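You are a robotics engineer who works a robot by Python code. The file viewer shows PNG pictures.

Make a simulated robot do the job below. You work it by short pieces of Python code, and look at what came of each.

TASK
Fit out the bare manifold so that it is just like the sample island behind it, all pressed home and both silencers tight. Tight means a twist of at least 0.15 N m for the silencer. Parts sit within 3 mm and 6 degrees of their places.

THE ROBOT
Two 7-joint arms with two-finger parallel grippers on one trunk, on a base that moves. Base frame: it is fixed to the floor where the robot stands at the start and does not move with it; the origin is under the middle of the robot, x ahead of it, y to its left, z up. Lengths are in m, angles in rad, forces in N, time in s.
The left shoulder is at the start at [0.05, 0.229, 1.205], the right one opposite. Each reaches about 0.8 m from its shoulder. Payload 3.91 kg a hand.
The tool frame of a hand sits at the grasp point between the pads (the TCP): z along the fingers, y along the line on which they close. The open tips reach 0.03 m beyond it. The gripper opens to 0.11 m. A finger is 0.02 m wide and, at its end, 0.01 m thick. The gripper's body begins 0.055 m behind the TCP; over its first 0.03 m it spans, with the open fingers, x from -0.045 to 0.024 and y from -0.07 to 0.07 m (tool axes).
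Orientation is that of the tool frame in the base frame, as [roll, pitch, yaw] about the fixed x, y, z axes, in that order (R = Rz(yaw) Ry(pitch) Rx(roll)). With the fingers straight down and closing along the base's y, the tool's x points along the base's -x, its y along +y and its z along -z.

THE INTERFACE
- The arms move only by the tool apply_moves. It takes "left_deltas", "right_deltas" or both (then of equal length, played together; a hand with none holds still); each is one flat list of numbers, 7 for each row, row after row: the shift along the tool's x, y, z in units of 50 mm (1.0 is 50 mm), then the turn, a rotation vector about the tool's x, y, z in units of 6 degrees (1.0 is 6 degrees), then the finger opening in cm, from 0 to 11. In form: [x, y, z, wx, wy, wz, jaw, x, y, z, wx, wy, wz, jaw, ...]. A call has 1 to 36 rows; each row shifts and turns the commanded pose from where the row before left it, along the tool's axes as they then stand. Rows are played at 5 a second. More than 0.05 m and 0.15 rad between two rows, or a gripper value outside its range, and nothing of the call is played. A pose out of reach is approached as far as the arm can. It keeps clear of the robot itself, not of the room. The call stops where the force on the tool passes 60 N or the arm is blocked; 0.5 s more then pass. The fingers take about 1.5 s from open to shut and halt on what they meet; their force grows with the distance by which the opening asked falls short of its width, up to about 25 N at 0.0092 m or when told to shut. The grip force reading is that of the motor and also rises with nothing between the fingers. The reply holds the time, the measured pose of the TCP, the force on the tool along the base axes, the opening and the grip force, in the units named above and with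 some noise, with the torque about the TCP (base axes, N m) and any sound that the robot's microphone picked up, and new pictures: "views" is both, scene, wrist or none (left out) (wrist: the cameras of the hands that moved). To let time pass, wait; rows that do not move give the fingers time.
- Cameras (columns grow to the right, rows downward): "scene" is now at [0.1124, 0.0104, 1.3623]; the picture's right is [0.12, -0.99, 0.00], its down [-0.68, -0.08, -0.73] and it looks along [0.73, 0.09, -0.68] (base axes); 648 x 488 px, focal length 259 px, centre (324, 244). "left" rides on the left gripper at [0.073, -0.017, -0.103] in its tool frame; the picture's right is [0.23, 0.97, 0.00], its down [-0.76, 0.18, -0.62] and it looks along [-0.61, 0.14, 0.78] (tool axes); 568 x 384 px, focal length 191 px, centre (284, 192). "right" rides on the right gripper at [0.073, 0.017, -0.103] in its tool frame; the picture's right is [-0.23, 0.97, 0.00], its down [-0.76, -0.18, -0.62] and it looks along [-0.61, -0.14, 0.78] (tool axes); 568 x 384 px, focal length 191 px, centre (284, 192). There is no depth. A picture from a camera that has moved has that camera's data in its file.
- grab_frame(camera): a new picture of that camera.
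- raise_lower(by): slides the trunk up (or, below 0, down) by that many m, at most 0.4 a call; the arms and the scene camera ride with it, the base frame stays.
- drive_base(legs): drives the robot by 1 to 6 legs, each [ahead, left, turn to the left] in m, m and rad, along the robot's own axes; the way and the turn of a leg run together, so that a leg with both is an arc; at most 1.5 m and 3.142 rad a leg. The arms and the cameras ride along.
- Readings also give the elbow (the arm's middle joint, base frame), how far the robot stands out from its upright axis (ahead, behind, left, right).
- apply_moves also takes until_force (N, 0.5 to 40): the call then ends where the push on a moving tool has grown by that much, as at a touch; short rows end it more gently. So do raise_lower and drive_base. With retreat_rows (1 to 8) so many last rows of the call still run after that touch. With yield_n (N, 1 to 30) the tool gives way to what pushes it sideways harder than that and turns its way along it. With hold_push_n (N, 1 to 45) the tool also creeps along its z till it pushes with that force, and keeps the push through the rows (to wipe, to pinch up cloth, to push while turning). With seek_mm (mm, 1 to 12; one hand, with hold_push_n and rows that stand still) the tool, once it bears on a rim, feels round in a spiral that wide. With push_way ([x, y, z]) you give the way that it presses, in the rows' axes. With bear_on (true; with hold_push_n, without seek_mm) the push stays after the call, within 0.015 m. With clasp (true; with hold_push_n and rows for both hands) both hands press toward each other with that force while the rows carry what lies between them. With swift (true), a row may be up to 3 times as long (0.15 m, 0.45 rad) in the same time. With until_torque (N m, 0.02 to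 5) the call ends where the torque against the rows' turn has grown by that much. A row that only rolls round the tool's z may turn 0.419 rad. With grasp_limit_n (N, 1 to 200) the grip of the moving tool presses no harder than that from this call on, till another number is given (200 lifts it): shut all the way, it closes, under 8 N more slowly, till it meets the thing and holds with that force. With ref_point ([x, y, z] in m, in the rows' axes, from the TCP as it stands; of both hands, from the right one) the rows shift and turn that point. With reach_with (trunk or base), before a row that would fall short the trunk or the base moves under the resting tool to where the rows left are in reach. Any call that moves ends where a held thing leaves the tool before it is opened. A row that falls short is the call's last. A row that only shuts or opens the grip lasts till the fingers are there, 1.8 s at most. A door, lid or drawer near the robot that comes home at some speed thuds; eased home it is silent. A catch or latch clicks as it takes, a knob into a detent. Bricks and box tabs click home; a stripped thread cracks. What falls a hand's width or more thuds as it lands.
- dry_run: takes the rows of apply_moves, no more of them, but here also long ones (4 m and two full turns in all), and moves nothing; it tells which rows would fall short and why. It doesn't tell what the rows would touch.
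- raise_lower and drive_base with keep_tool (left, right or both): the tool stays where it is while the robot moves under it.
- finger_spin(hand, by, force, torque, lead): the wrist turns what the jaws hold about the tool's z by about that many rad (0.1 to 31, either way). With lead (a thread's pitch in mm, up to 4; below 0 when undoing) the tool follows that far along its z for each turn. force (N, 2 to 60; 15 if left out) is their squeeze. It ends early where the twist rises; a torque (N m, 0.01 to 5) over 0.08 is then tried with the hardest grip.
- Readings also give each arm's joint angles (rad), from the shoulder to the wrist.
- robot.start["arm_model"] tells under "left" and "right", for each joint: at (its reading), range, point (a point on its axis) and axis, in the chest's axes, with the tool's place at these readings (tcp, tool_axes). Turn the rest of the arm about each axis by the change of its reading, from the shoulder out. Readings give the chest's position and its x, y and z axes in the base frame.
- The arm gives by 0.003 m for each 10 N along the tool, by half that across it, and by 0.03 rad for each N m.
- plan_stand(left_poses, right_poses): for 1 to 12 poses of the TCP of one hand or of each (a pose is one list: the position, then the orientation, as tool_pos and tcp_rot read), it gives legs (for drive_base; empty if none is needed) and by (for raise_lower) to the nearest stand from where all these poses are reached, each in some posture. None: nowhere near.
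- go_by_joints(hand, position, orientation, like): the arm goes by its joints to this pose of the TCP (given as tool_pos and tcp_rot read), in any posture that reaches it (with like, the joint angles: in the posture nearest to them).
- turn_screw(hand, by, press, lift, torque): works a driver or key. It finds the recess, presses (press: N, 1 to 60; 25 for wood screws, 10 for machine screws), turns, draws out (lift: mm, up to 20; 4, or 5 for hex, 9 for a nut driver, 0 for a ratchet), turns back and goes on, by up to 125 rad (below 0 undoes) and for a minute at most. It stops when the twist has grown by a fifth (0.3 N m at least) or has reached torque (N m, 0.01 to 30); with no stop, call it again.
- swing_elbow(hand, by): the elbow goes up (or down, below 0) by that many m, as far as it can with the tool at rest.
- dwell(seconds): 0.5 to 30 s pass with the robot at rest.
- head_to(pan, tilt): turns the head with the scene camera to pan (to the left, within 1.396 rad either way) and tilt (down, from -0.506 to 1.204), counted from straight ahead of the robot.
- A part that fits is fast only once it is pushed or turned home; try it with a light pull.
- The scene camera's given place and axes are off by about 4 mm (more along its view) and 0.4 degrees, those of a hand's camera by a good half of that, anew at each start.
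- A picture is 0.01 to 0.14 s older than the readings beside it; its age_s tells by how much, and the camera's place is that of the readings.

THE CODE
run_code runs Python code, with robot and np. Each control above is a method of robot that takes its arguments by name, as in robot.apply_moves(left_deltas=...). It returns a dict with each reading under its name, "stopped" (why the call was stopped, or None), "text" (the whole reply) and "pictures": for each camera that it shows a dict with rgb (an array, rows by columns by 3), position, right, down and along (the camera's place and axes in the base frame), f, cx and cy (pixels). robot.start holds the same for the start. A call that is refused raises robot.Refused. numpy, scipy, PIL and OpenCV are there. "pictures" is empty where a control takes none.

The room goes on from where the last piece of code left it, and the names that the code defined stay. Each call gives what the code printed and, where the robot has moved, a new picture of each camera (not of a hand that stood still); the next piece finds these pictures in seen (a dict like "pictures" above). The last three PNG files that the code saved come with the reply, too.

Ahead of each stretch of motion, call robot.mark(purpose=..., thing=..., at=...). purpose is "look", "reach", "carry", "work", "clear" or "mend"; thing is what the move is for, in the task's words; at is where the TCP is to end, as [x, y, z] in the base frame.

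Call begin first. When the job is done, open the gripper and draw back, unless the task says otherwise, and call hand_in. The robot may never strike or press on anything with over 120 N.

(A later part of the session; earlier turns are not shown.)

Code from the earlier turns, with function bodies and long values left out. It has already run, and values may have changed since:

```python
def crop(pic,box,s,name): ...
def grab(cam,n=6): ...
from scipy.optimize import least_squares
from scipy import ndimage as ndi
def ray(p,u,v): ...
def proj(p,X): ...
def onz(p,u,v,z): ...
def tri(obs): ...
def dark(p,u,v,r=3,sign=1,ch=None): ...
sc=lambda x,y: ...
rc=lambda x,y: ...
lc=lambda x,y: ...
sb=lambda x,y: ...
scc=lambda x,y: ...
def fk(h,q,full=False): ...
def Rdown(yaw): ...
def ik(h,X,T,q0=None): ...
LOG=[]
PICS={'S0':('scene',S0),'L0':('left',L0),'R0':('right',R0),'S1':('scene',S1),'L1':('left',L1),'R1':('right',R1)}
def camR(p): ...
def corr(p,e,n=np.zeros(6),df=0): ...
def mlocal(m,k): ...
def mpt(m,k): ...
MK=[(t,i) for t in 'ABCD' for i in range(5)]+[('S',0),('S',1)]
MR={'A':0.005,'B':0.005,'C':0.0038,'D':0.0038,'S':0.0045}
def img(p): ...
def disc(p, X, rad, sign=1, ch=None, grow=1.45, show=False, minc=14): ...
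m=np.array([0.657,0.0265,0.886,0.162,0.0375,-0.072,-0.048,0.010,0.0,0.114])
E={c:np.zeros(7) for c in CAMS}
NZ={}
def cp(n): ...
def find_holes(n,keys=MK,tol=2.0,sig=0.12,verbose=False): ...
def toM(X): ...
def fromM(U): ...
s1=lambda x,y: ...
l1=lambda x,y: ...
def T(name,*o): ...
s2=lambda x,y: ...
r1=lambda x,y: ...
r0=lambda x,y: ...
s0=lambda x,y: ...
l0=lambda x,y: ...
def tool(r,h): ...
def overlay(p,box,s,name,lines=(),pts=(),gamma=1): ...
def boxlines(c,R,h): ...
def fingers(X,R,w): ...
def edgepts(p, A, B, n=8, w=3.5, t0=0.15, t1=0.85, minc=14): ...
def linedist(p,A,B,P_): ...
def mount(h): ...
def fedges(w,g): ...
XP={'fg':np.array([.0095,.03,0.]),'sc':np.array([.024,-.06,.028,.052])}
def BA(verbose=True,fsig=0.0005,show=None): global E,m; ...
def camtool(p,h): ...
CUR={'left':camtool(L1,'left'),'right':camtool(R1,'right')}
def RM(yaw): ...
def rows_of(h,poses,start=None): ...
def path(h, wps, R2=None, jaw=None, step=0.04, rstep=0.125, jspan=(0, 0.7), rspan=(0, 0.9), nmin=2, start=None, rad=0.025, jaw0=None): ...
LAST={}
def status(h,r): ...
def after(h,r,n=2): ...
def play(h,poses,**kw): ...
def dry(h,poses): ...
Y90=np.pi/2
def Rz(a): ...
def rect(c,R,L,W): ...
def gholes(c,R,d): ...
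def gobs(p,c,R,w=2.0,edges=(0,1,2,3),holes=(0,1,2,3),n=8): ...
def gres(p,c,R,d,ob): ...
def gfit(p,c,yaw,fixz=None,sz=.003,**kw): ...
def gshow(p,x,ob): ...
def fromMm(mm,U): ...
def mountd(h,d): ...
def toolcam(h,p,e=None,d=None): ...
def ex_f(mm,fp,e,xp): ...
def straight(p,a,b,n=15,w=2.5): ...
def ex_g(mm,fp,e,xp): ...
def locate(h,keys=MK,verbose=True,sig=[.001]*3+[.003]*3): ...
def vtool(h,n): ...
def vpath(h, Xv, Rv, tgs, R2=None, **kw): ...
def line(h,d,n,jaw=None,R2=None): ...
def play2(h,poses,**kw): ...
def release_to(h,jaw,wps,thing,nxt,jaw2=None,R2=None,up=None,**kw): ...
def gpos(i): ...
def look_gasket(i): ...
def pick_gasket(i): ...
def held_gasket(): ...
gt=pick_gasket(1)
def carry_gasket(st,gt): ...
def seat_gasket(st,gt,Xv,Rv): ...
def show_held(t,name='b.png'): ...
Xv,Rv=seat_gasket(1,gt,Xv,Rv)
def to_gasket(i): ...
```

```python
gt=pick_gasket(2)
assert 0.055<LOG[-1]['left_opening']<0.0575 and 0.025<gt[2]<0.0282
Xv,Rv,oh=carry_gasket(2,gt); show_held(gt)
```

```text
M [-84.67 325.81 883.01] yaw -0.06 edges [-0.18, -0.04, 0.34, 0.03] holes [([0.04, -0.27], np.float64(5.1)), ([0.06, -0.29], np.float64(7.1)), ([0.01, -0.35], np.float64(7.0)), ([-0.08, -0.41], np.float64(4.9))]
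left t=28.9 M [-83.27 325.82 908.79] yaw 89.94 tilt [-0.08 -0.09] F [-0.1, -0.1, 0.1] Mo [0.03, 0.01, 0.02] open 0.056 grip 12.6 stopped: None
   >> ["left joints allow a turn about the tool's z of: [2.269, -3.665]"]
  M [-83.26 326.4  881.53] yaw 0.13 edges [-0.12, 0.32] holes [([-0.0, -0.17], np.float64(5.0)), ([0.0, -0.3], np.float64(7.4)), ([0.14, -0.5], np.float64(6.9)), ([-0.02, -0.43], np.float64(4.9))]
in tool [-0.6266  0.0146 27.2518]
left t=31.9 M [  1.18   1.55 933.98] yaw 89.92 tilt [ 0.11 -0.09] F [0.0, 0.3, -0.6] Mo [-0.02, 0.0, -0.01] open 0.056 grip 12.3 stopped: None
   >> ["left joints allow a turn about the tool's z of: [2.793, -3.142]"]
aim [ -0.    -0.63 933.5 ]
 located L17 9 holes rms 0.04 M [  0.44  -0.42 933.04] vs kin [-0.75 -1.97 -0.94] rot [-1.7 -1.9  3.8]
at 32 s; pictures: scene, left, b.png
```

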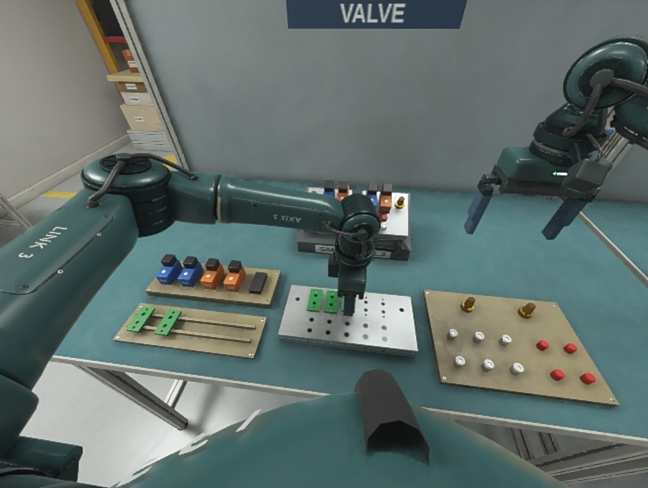

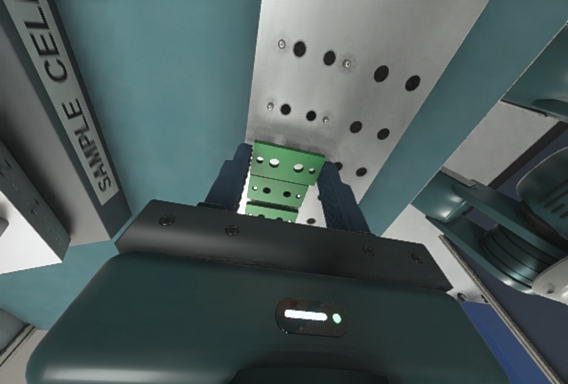

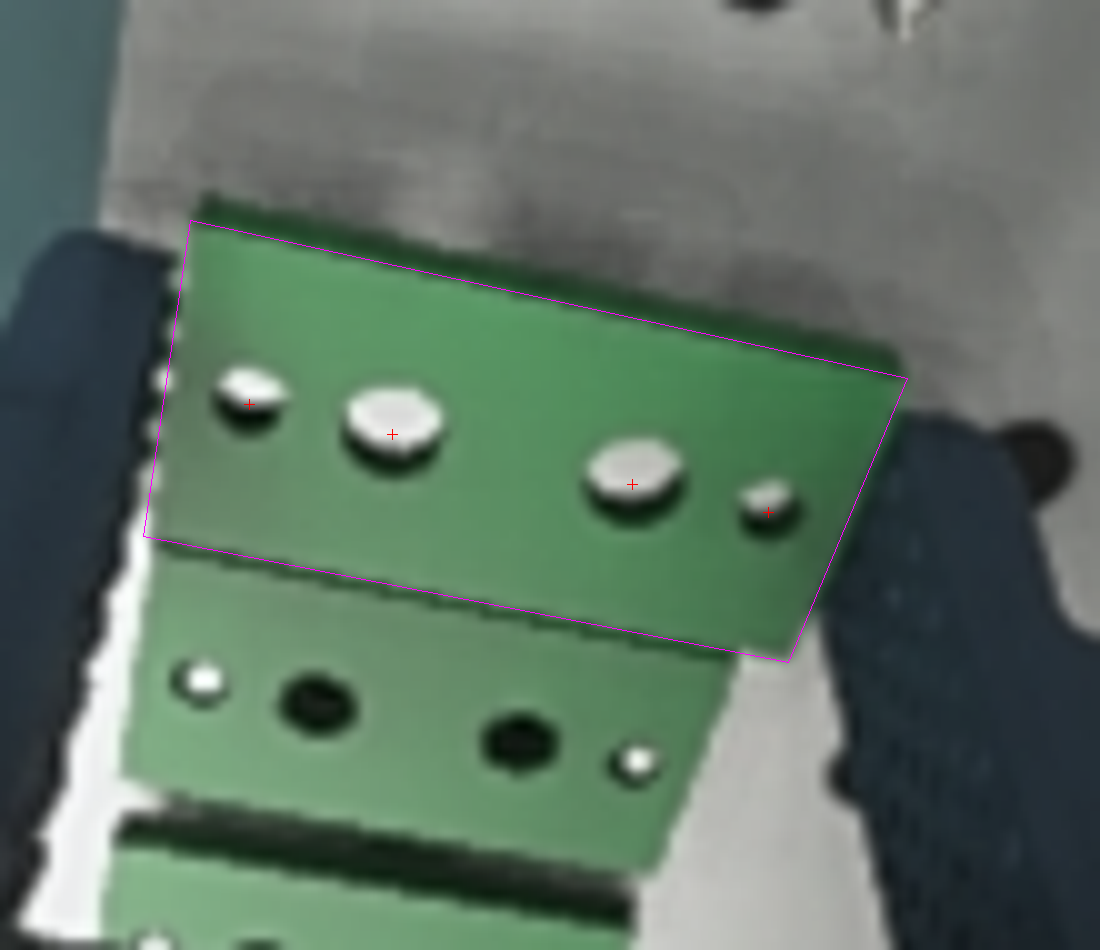

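```python
Xv,Rv=seat_gasket(2,gt+[-.0002,0,0],Xv+fromM([.0003,0,0])-fromM([0,0,0]),Rv)
```

```text
left t=33.9 M [ -0.16  -1.34 921.91] yaw 89.94 tilt [0.03 0.22] F [-0.4, 2.9, 1.4] Mo [0.05, 0.03, -0.03] open 0.056 grip 12.7 stopped: None
   >> ["left joints allow a turn about the tool's z of: [2.793, -3.142]"]
 located L18 9 holes rms 0.04 M [ -0.33  -1.26 921.4 ] vs kin [-0.17  0.07 -0.51] rot [-0.3 -1.   1.8]
expected seat z 921.8 v -0.73
at 34 s; pictures: scene, left, a.png
```

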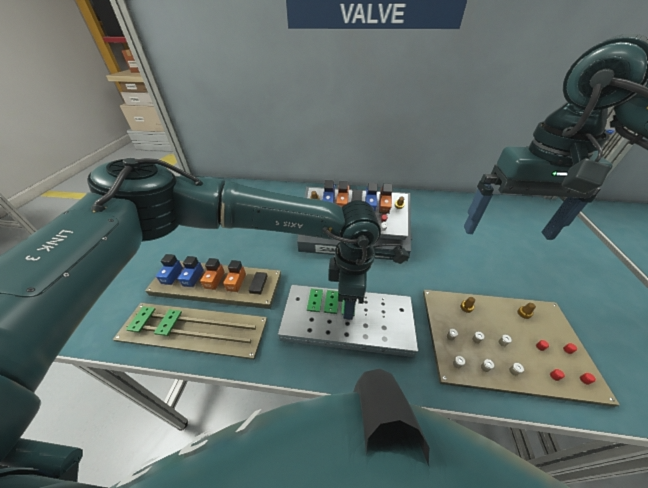

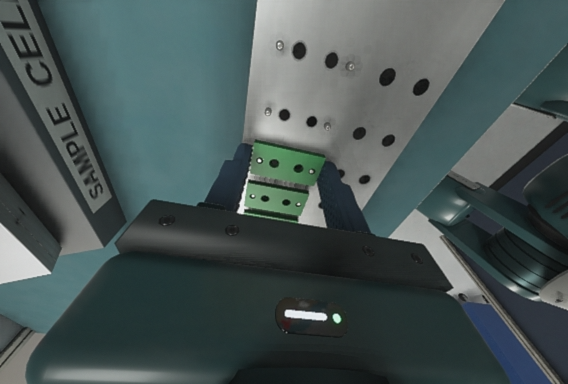

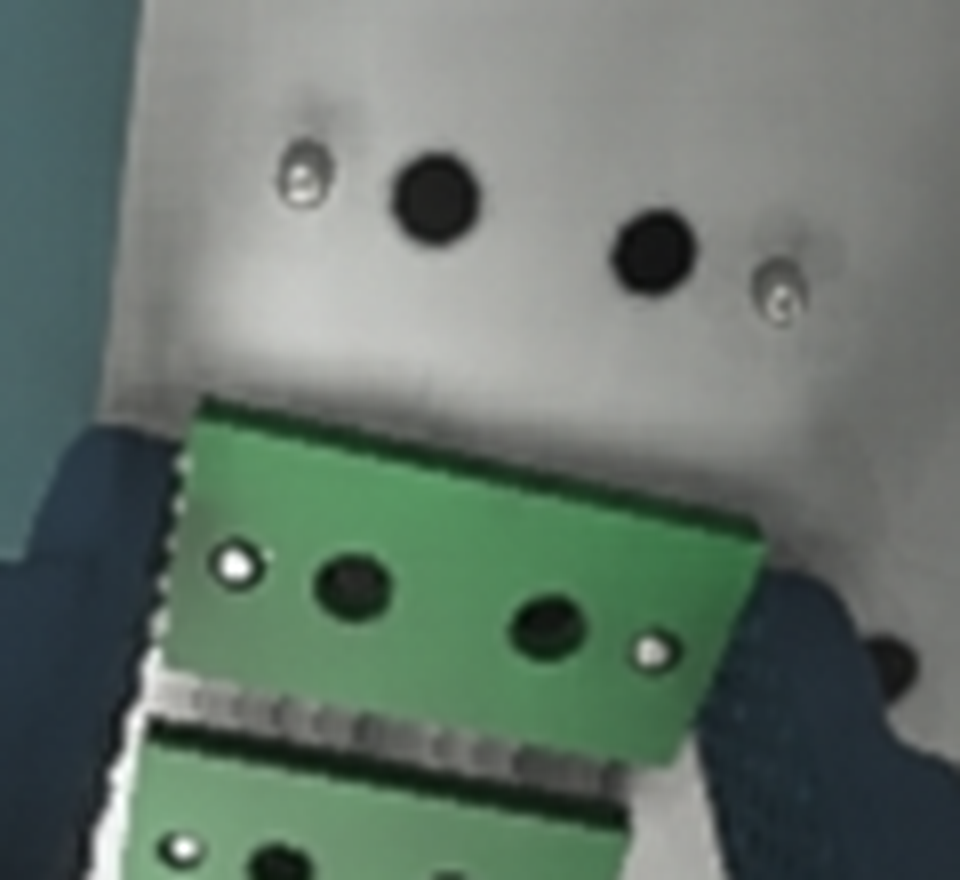

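```python
to_gasket(3)
gt=pick_gasket(3)
assert 0.055<LOG[-1]['left_opening']<0.0575 and 0.025<gt[2]<0.0282
Xv,Rv,oh=carry_gasket(3,gt); show_held(gt)
```

```text
left t=34.5 M [ -0.85  -1.72 921.23] yaw 89.83 tilt [0.06 0.31] F [-0.5, -0.2, 1.2] Mo [0.01, -0.01, 0.02] open 0.0669 grip 0.1 stopped: None
   >> ["left joints allow a turn about the tool's z of: [2.793, -3.142]"]
left t=37.9 M [-86.19 375.2  924.58] yaw 90.05 tilt [-0.1   0.08] F [0.0, -0.2, 0.0] Mo [0.0, -0.02, 0.0] open 0.0669 grip 0.1 stopped: None
   >> ["left joints allow a turn about the tool's z of: [1.92, -3.84]"]
aim [-84.6 373.2 881.6]
  M [-84.5 374.6 882.3] yaw 0.45 edges [-0.19, 0.07, 0.12, 0.02] holes [([-0.0, -0.25], np.float64(5.0)), ([0.13, -0.08], np.float64(7.2)), ([0.05, -0.38], np.float64(6.9)), ([-0.07, -0.34], np.float64(4.9))]
left t=39.6 M [-84.38 374.54 910.5 ] yaw 90.55 tilt [-0.21 -0.27] F [-0.8, 0.1, -0.4] Mo [0.02, 0.04, 0.03] open 0.0559 grip 12.2 stopped: None
   >> ["left joints allow a turn about the tool's z of: [2.094, -3.84]"]
  M [-84.27 374.81 883.33] yaw 0.24 edges [-0.23, 0.16] holes [([0.05, -0.23], np.float64(5.0)), ([0.05, -0.23], np.float64(7.4)), ([0.05, -0.32], np.float64(7.0)), ([-0.04, -0.22], np.float64(5.0))]
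in tool [-0.4114 -0.0393 27.17  ]
left t=43.2 M [  2.05 -38.25 931.4 ] yaw 90.13 tilt [0.19 0.14] F [0.7, 0.1, -0.9] Mo [0.02, -0.02, 0.0] open 0.0559 grip 12.2 stopped: None
   >> ["left joints allow a turn about the tool's z of: [2.793, -3.142]"]
aim [ -0.   -37.39 933.5 ]
 located L22 6 holes rms 0.16 M [  0.64 -39.13 930.7 ] vs kin [-1.42 -0.89 -0.7 ] rot [-2.3  0.7  1.8]
at 43 s; pictures: scene, left, a.png, b.png
```

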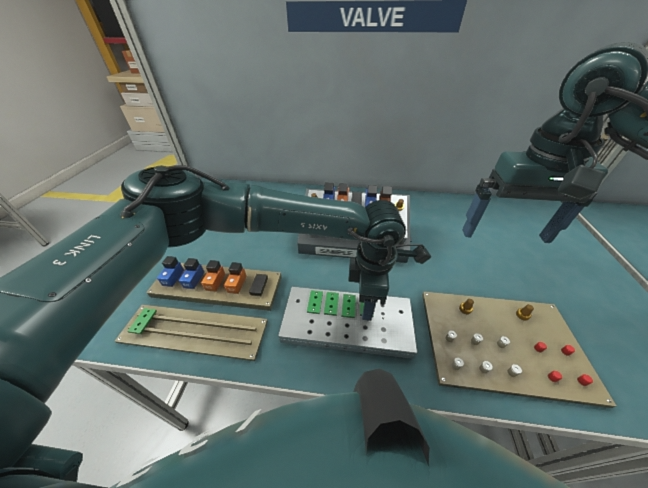

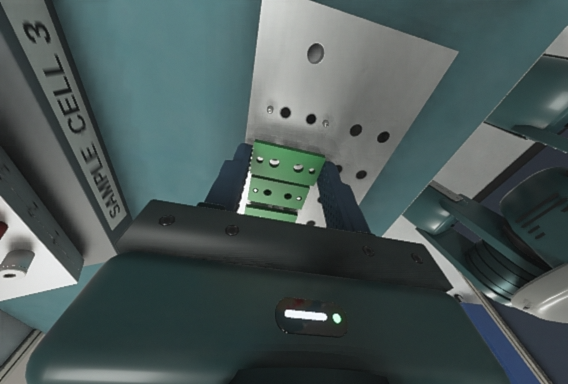

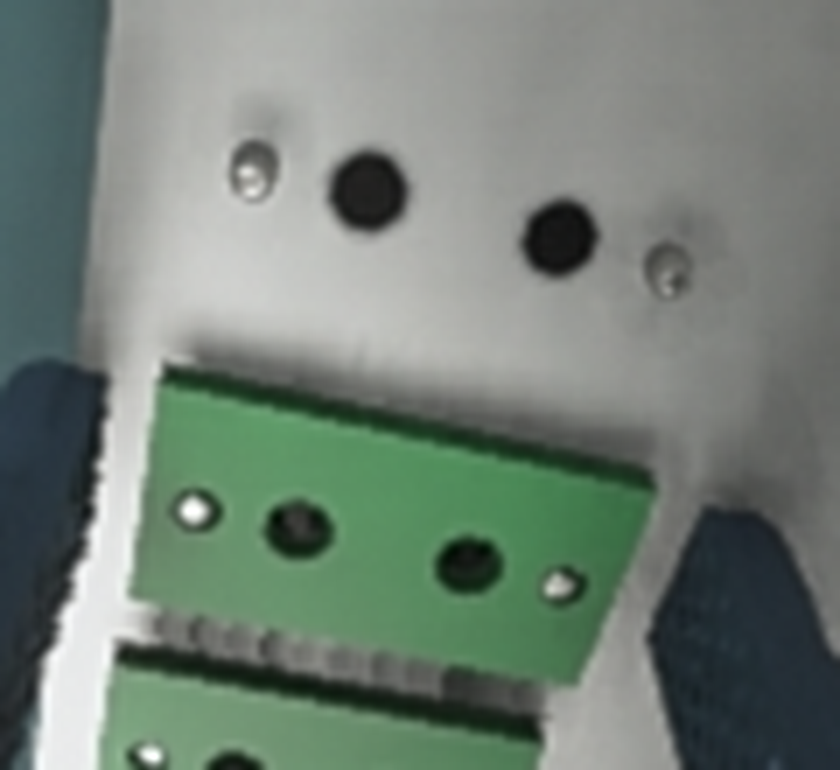

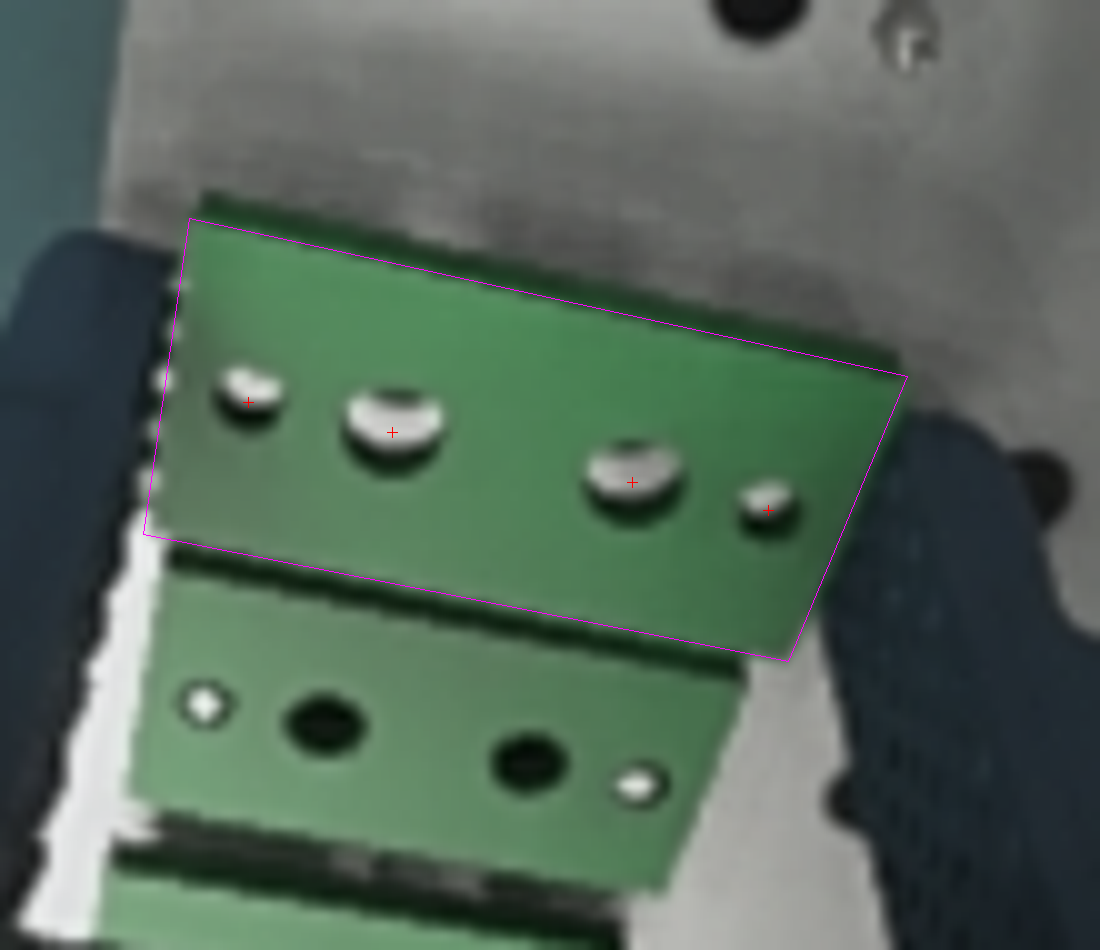

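```python
def disc2(p,X,rad,ch=None,sign=1,nr=32,minc=15,wpx=2.5):
    g=img(p); g=g.mean(2) if ch is None else g@np.array(ch); X=np.array(X,float); r_=rad
    an=np.arange(nr)*2*np.pi/nr; D=np.stack([np.cos(an),np.sin(an),0*an],1)
    for w in(wpx,1.2,1.0):
        pts=[]
        for d in D:
            a=proj(p,X+d*r_); k=np.linalg.norm(proj(p,X+d*(r_+.0005))-a)/.0005
            s=np.arange(-w-2.4,w+2.41,.1); uv=proj(p,X+d*(r_+s[:,None]/k))
            if uv.min()<1 or uv[:,0].max()>g.shape[1]-1 or uv[:,1].max()>g.shape[0]-1: continue
            pr=sign*ndi.map_coordinates(g,[uv[:,1]-.5,uv[:,0]-.5],order=1); gr=ndi.gaussian_filter1d(pr,5,order=1); gr[(abs(s)>w)|(r_+s/k<.3*rad)]=-1e9; i=np.argmax(gr)
            if abs(s[i])>w-.15: continue
            lo,hi=pr[max(i-21,0):i-15].mean(),pr[i+16:i+22].mean()
            if hi-lo<minc: continue
            e=s[i]+1.55-((pr[i-15:i+16]-lo)/(hi-lo)).sum()*.1; pts.append(X[:2]+d[:2]*(r_+e/k))
        if len(pts)<nr*.45: return None
        pts=np.array(pts); s=least_squares(lambda c:np.r_[(np.linalg.norm(pts-c[:2],axis=1)-c[2])/.00012,(c[2]-rad)/.0002],np.r_[X[:2],r_],loss='cauchy',x_scale=.001); X[:2]=s.x[:2]; r_=s.x[2]
    good=(abs(s.fun[:-1])<2).sum()
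    return (proj(p,X),good/nr,r_) if good>=nr*.5 else None
MR.update(A=.0048,B=.0048,C=.0039,D=.0039,S=.0048)
def find_holes(n,keys=MK,tol=2.0,sig=0.12,verbose=False):
    p=cp(n); out=[]
    for k in keys:
        X=mpt(m,k); uv=proj(p,X)
        if (X-p['position'])@p['along']<.02 or not(0<uv[0]<p['rgb'].shape[1] and 0<uv[1]<p['rgb'].shape[0]): continue
        d=disc2(p,X,MR[k[0]],wpx=max(tol,1.5))
        if d is None: continue
        ok=np.linalg.norm(d[0]-uv)<tol and abs(d[2]-MR[k[0]])<.0004 and d[1]>.6
        if verbose: print(n,k,np.round(d[0]-uv,2),'good %.2f r %.5f'%d[1:],ok)
        if ok: out.append((n,k,d[0],sig))
    return out
keys=[k for k in MK if not(k[0] in'CD' and k[1]<=3)]
Xv,Rv,oh=locate('left',keys); _=find_holes(LAST['left'],keys,verbose=True)
```

```text
located L22 5 holes rms 0.04 M [  0.78 -39.27 931.13] vs kin [-1.27 -1.02 -0.27] rot [-2.  -0.3  1.6]
L22 ('A', 3) [0.03 0.03] good 1.00 r 0.00481 True
L22 ('A', 4) [ 0.01 -0.  ] good 1.00 r 0.00467 True
L22 ('B', 1) [ 0.07 -0.07] good 0.59 r 0.00489 False
L22 ('B', 4) [-0.03  0.01] good 1.00 r 0.00471 True
L22 ('C', 4) [-0.08 -0.01] good 1.00 r 0.00380 True
L22 ('D', 4) [ 0.06 -0.02] good 1.00 r 0.00390 True
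L22 ('S', 1) [-0.52 -0.03] good 0.97 r 0.00523 False
at 43 s; pictures: none, as the robot has not moved
```

```python
Xv,Rv=seat_gasket(3,gt+[-.0001,0,0],Xv,Rv)
```

```text
left t=45.2 M [  0.47 -37.64 922.07] yaw 89.58 tilt [-0.13  0.08] F [-0.4, 2.1, 5.3] Mo [-0.02, -0.11, 0.08] open 0.0559 grip 12.1 stopped: None
   >> ["left joints allow a turn about the tool's z of: [2.793, -3.142]"]
 located L23 5 holes rms 0.04 M [ -0.43 -37.91 921.77] vs kin [-0.9  -0.28 -0.3 ] rot [-0.8 -0.2  2.1]
expected seat z 921.7 v -37.39
at 45 s; pictures: scene, left, a.png
```

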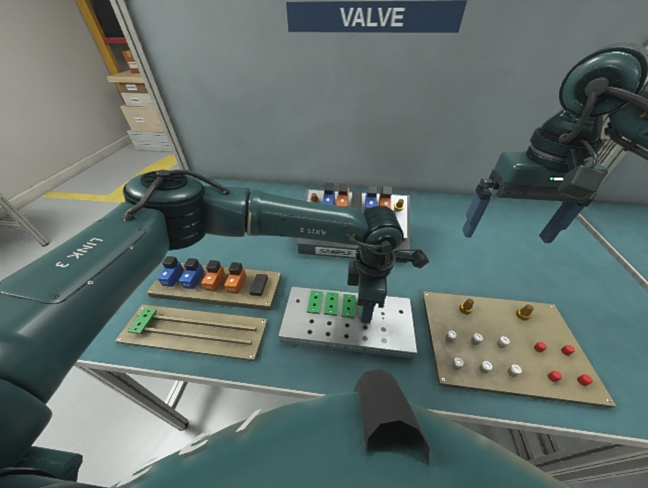

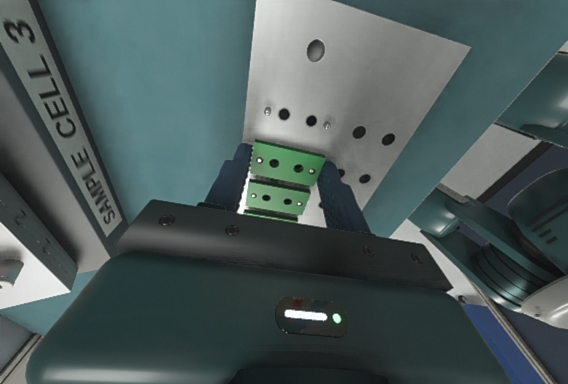

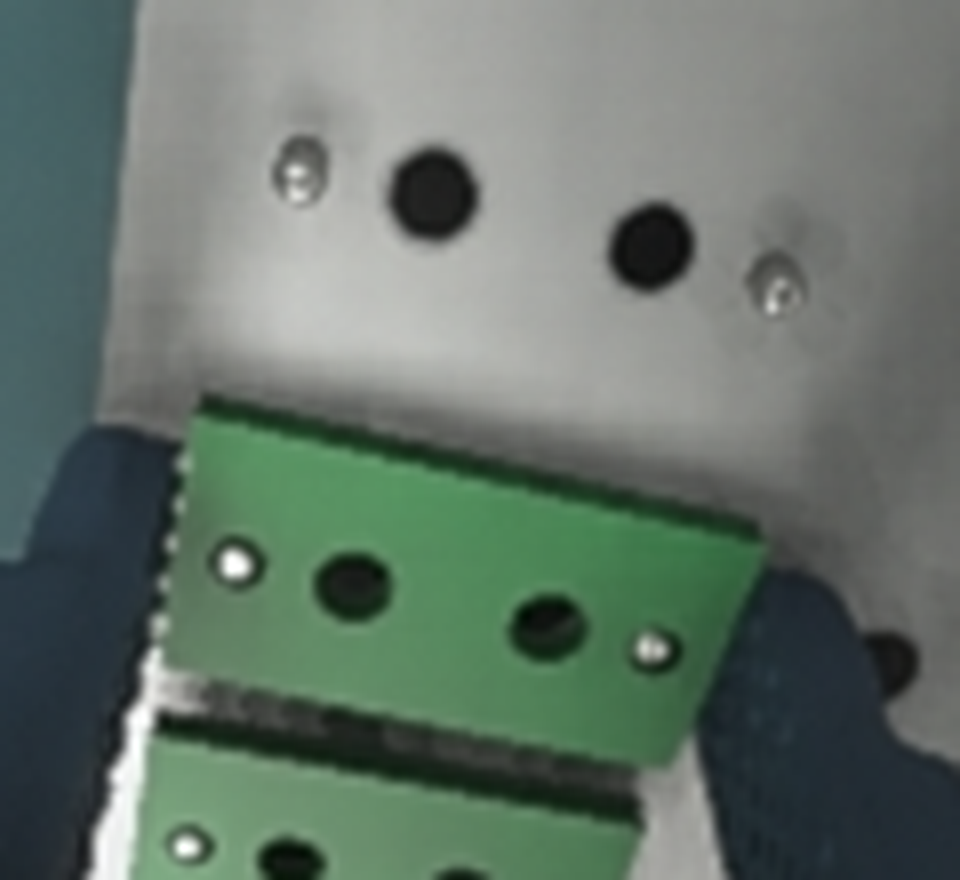

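```python
ME={'back':0.036,'front':-0.088,'right':-0.136,'left':0.136}
def medge(k):
    z=m[2]
    if k in('back','front'): return fromM([ME[k],-.135,z]),fromM([ME[k],.135,z])
    return fromM([-.086,ME[k],z]),fromM([.034,ME[k],z])
for n_ in('L5','L6','L12','L17','L18','L22','L23','L1','R1','S1'):
    p=cp(n_); out=[]
    for k in ME:
        A,B=medge(k)
        if min((A-p['position'])@p['along'],(B-p['position'])@p['along'])<.005:
            ts=[t for t in np.linspace(0,1,50) if (A+(B-A)*t-p['position'])@p['along']>.03]; A,B=A+(B-A)*ts[0],A+(B-A)*ts[-1]
        P_=edgepts(p,A,B,n=40,w=3.5,t0=.02,t1=.98,minc=25)
        if len(P_)<4: continue
        U=np.array([toM(onz(p,*q,m[2])) for q in P_])[:,0 if k in('back','front') else 1]*1000
        out.append('%s %.2f (%d, %.2f)'%(k,np.median(U),len(U),np.median(abs(U-np.median(U)))))
    for k in(('S',0),('S',1)):
        if (mpt(m,k)-p['position'])@p['along']>.03:
            d=disc2(p,mpt(m,k),.0052)
            if d: out.append('%s %s r %.2f'%(k,np.round(toM(onz(p,*d[0],m[2]))[:2]*1000,2),d[2]*1000))
    print(n_,out)
crop(cp('L23'),(285,20,350,80),14,'a.png'); crop(cp('L6'),(250,170,305,215),14,'b.png')
```

```text
L5 ['back 36.81 (18, 0.05)', 'front -86.44 (25, 0.04)', 'left 135.09 (31, 0.11)', "('S', 0) [  0.01 112.7 ] r 4.97"]
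L6 ['back 36.74 (13, 0.04)', 'front -86.49 (23, 0.03)', 'left 134.89 (32, 0.13)', "('S', 0) [  0.02 112.43] r 4.99"]
L12 ['back 36.82 (17, 0.09)', 'front -86.43 (23, 0.03)', "('S', 0) [  0.07 112.54] r 4.81"]
L17 ['back 36.73 (19, 0.09)', 'front -86.50 (24, 0.07)']
L18 ['back 36.73 (12, 0.04)', 'front -86.41 (24, 0.08)']
L22 ['back 36.77 (19, 0.05)', 'front -86.40 (20, 0.02)', 'right -134.77 (27, 0.02)', "('S', 1) [   0.16 -112.71] r 5.23"]
L23 ['back 36.76 (16, 0.06)', 'front -86.45 (21, 0.04)', 'right -134.79 (19, 0.01)', "('S', 1) [   0.09 -112.81] r 5.22"]
L1 ['back 37.24 (40, 0.13)', 'front -87.09 (40, 0.05)', 'right -135.07 (40, 0.10)', 'left 135.30 (40, 0.08)', "('S', 0) [ -0.17 112.88] r 4.73", "('S', 1) [  -0.17 -112.7 ] r 4.81"]
R1 ['back 36.85 (40, 0.06)', 'right -135.11 (34, 0.15)', 'left 134.97 (11, 0.03)', "('S', 0) [ -0.35 112.7 ] r 4.97", "('S', 1) [  -0.14 -112.95] r 5.15"]
S1 ['back 36.94 (40, 0.19)', 'front -87.52 (40, 0.08)', 'right -135.37 (40, 0.10)', 'left 135.08 (40, 0.10)', "('S', 0) [ -0.75 112.85] r 3.98", "('S', 1) [  -0.3  -112.74] r 4.22"]
at 45 s; pictures: a.png, b.png
```

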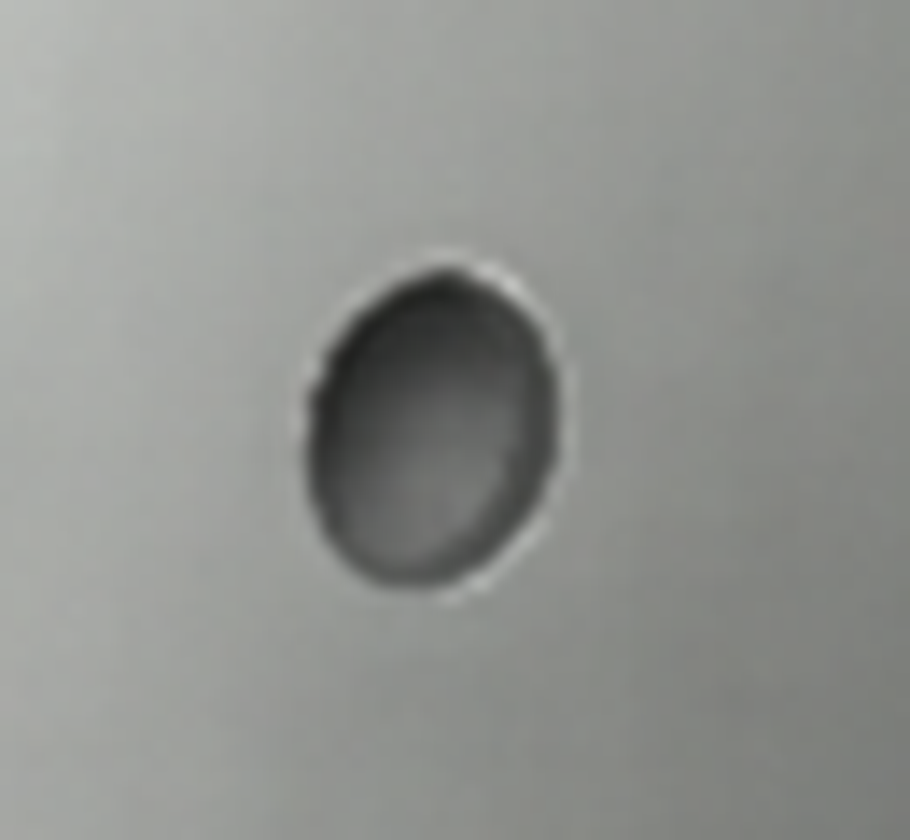

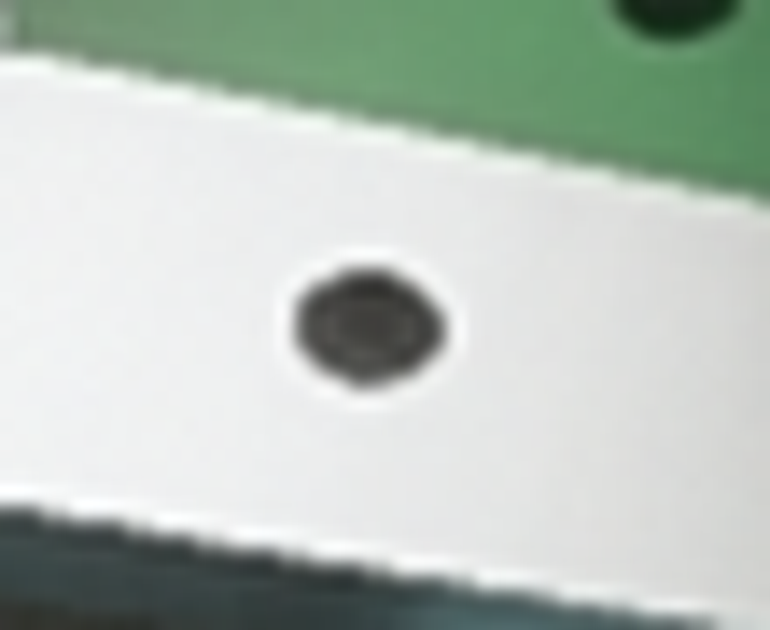

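```python
ME.update(back=.03677,front=-.08645,right=-.13478,left=.13485); m[8]=0.00005; MR['S']=.0051
def find_edges(n,w):
    p=cp(n); out=[]
    for k in ME:
        A,B=medge(k); ts=[t for t in np.linspace(0,1,60) if (A+(B-A)*t-p['position'])@p['along']>.03 and (abs(proj(p,A+(B-A)*t)-[284,192])<[280,188]).all()]
        if len(ts)<6: continue
        A,B=A+(B-A)*ts[0],A+(B-A)*ts[-1]; P_=edgepts(p,A,B,n=30,w=w,t0=.02,t1=.98,minc=30)
        if len(P_)<6: continue
        d=linedist(p,A,B,P_); P_=P_[abs(d-np.median(d))<(.8 if w>2 else .4)]
        if len(P_)>=6: out.append((k,A,B,P_))
    return out
def locate(h,keys=MK,verbose=True,sig=[.001]*3+[.002]*3,edges=True):
    n=LAST[h]; p=PICS[n][1]; NZ[n]=np.zeros(6)
    for tol in(3.8,1.0):
        oh=find_holes(n,keys=keys,tol=tol); oe=find_edges(n,max(tol,1.3)) if edges else []
        if len(oh)+len(oe)<2: print('few features'); break
        P3=np.array([mpt(m,o[1]) for o in oh]).reshape(-1,3); UV=np.array([o[2] for o in oh]).reshape(-1,2)
        def f(z):
            q=corr(p,E[h],z,E[h][6]); d=np.concatenate([(proj(q,P3)-UV).ravel()/.1]+[linedist(q,A,B,P_)/.4 for k,A,B,P_ in oe]); return np.r_[d/(1+(d/2)**2)**.35,z/sig]
        s=least_squares(f,NZ[n],x_scale=.001); NZ[n]=s.x
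    X,R=vtool(h,n)
    if verbose: print(' located',n,len(oh),'holes rms %.2f'%(np.sqrt(((proj(cp(n),P3)-UV)**2).mean()) if len(oh) else 0),[(k,len(P_),round(float(np.median(linedist(cp(n),A,B,P_))),2)) for k,A,B,P_ in oe],'M',np.round(toM(X)*1000,2),'vs kin',np.round((toM(X)-toM(CUR[h][0]))*1000,2),'rot',np.round(NZ[n][3:]*1000,1))
    return X,R,oh
_=locate('left',keys)
to_gasket(4)
gt=pick_gasket(4)
assert 0.055<LOG[-1]['left_opening']<0.0575 and 0.025<gt[2]<0.0282
Xv,Rv,oh=carry_gasket(4,gt); show_held(gt)
```

```text
located L23 6 holes rms 0.04 [('back', 9, -0.0), ('front', 15, 0.02), ('right', 30, -0.02)] M [ -0.44 -37.92 921.76] vs kin [-0.91 -0.28 -0.31] rot [-0.6 -0.3  1.9]
left t=46.2 M [  0.31 -37.61 922.06] yaw 89.57 tilt [-0.14  0.08] F [0.3, 0.0, 0.6] Mo [-0.02, 0.03, 0.02] open 0.0668 grip 0.1 stopped: None
   >> ["left joints allow a turn about the tool's z of: [2.793, -3.142]"]
left t=50.2 M [-86.59 435.61 924.71] yaw 89.92 tilt [0.1  0.11] F [0.7, -0.3, -0.3] Mo [-0.01, 0.02, -0.01] open 0.0668 grip 0.1 stopped: None
   >> ["left joints allow a turn about the tool's z of: [1.745, -4.014]"]
aim [-84.6 435.  881.6]
  M [-84.45 436.18 882.45] yaw -0.14 edges [-0.27, 0.01, 0.12, 0.04] holes [([0.03, -0.2], np.float64(5.0)), ([0.03, -0.08], np.float64(7.2)), ([0.01, -0.26], np.float64(6.9)), ([-0.03, -0.23], np.float64(4.9))]
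left t=51.7 M [-85.49 435.7  909.95] yaw 90.13 tilt [0.02 0.09] F [-0.3, -0.1, -0.6] Mo [0.01, 0.0, -0.03] open 0.0558 grip 12.4 stopped: None
   >> ["left joints allow a turn about the tool's z of: [1.745, -4.014]"]
  M [-85.46 436.38 883.32] yaw 0.36 edges [-0.23, 0.18] holes [([0.05, -0.22], np.float64(5.0)), ([0.08, -0.19], np.float64(7.2)), ([-0.0, -0.46], np.float64(7.0)), ([-0.02, -0.24], np.float64(5.0))]
in tool [-0.6399 -0.0408 26.6312]
left t=55.9 M [  0.2  -74.41 934.35] yaw 90.02 tilt [-0.08 -0.28] F [-0.1, 0.5, -0.5] Mo [-0.02, 0.01, 0.02] open 0.0558 grip 12.5 stopped: None
   >> ["left joints allow a turn about the tool's z of: [2.793, -3.142]"]
aim [ -0.   -74.61 933.5 ]
 located L27 3 holes rms 0.07 [('back', 6, -0.12), ('front', 11, 0.01), ('right', 30, 0.0)] M [ -0.43 -74.68 934.07] vs kin [-0.63 -0.27 -0.28] rot [-0.6 -0.6  2.4]
at 56 s; pictures: scene, left, a.png, b.png
```

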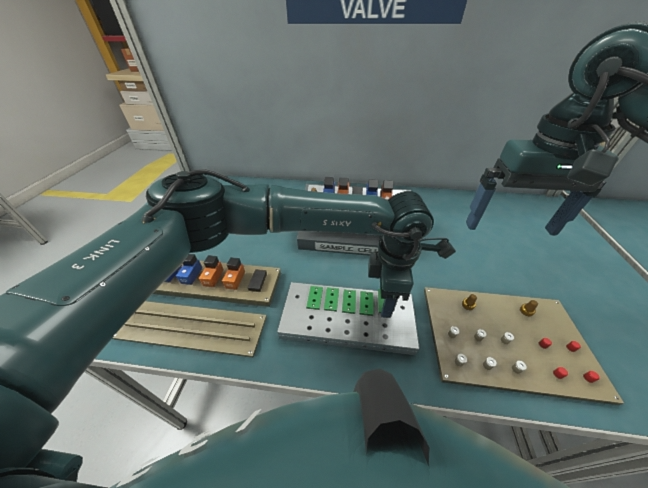

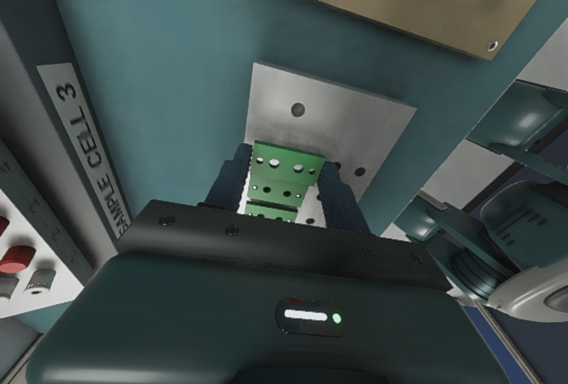

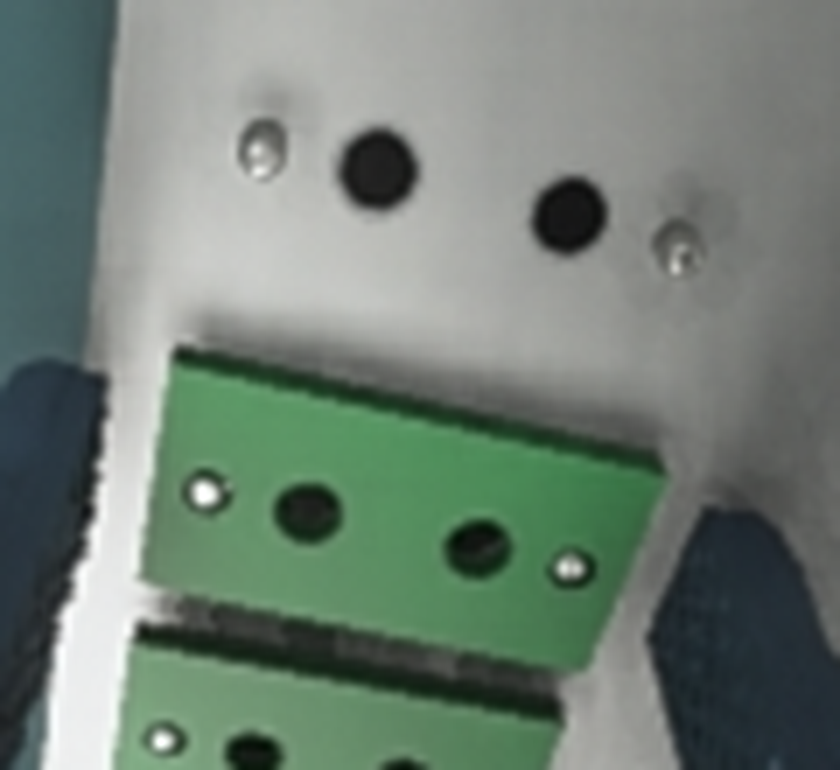

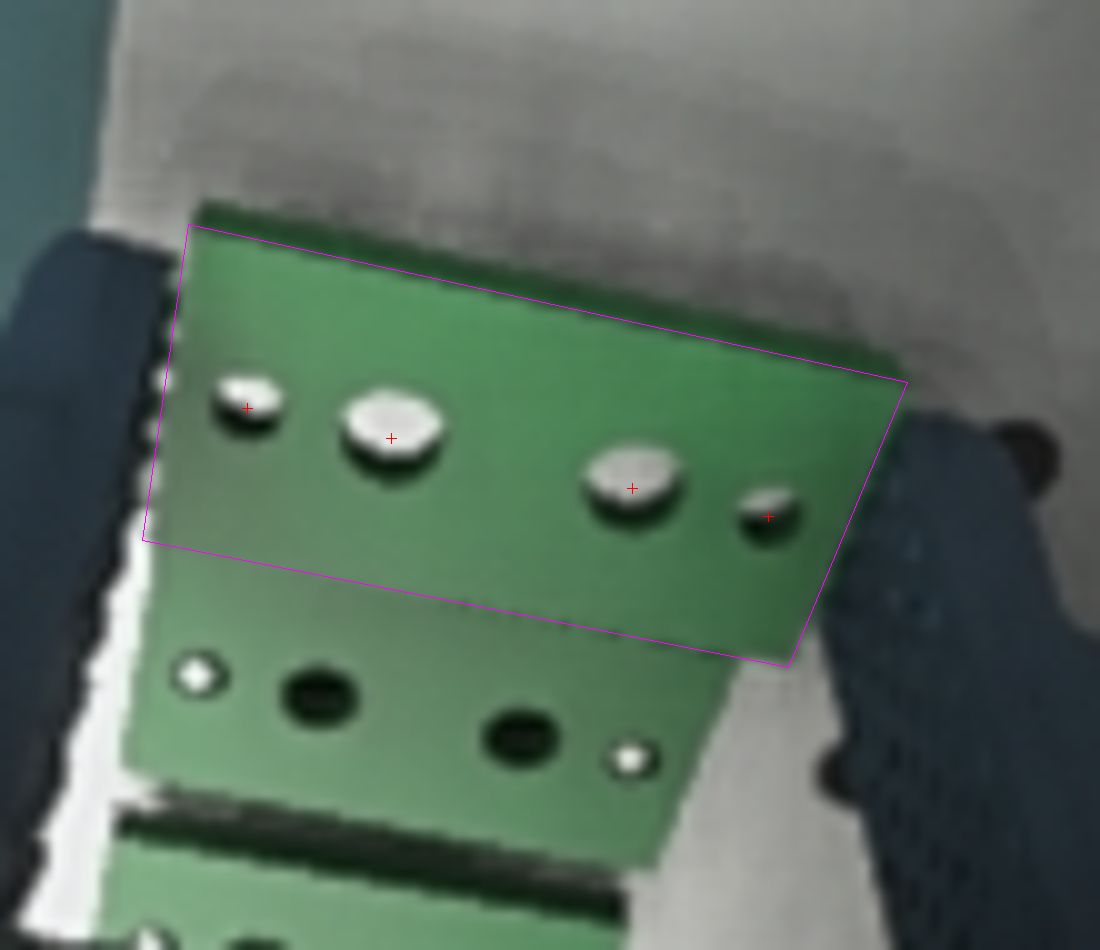

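```python
Xv,Rv=seat_gasket(4,gt+[-.0001,0,0],Xv,Rv)
print([ (k,np.round(toM(camtool(v[1],'left')[0])*1000)) for k,v in PICS.items() if k[0]=='L' and k not in('L0','L1')])
crop(cp('L25'),(0,0,230,260),5,'b.png'); crop(cp('L3'),(30,60,230,280),6,'c.png')
```

```text
left t=57.8 M [  0.79 -73.52 920.  ] yaw 89.53 tilt [0.33 0.01] F [-1.2, -0.3, 2.8] Mo [0.02, 0.11, 0.01] open 0.0558 grip 12.5 stopped: None
   >> ["left joints allow a turn about the tool's z of: [2.793, -3.491]"]
 located L28 2 holes rms 0.09 [('back', 6, -0.14), ('front', 11, -0.0), ('right', 30, -0.01)] M [  0.66 -74.39 920.78] vs kin [-0.12 -0.87  0.78] rot [-0.5 -1.2  2.4]
expected seat z 921.1 v -74.61
[('L2', array([-83., 215., 944.])), ('L3', array([-85., 214., 909.])), ('L4', array([-85., 214., 909.])), ('L5', array([  0.,  75., 938.])), ('L6', array([  1.,  74., 928.])), ('L7', array([  1.,  75., 922.])), ('L8', array([ -0.,  75., 922.])), ('L9', array([  1.,  73., 922.])), ('L10', array([-84., 273., 920.])), ('L11', array([-84., 271., 909.])), ('L12', array([ -1.,  35., 934.])), ('L13', array([  2.,  38., 923.])), ('L14', array([  2.,  38., 923.])), ('L15', array([-86., 325., 923.])), ('L16', array([-83., 326., 909.])), ('L17', array([  1.,   2., 934.])), ('L18', array([ -0.,  -1., 922.])), ('L19', array([ -1.,  -2., 921.])), ('L20', array([-86., 375., 925.])), ('L21', array([-84., 375., 911.])), ('L22', array([  2., -38., 931.])), ('L23', array([  0., -38., 922.])), ('L24', array([  0., -38., 922.])), ('L25', array([-87., 436., 925.])), ('L26', array([-85., 436., 910.])), ('L27', array([  0., -74., 934.])), ('L28', array([  1., -74., 920.]))]
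at 58 s; pictures: scene, left, a.png, b.png, c.png
```

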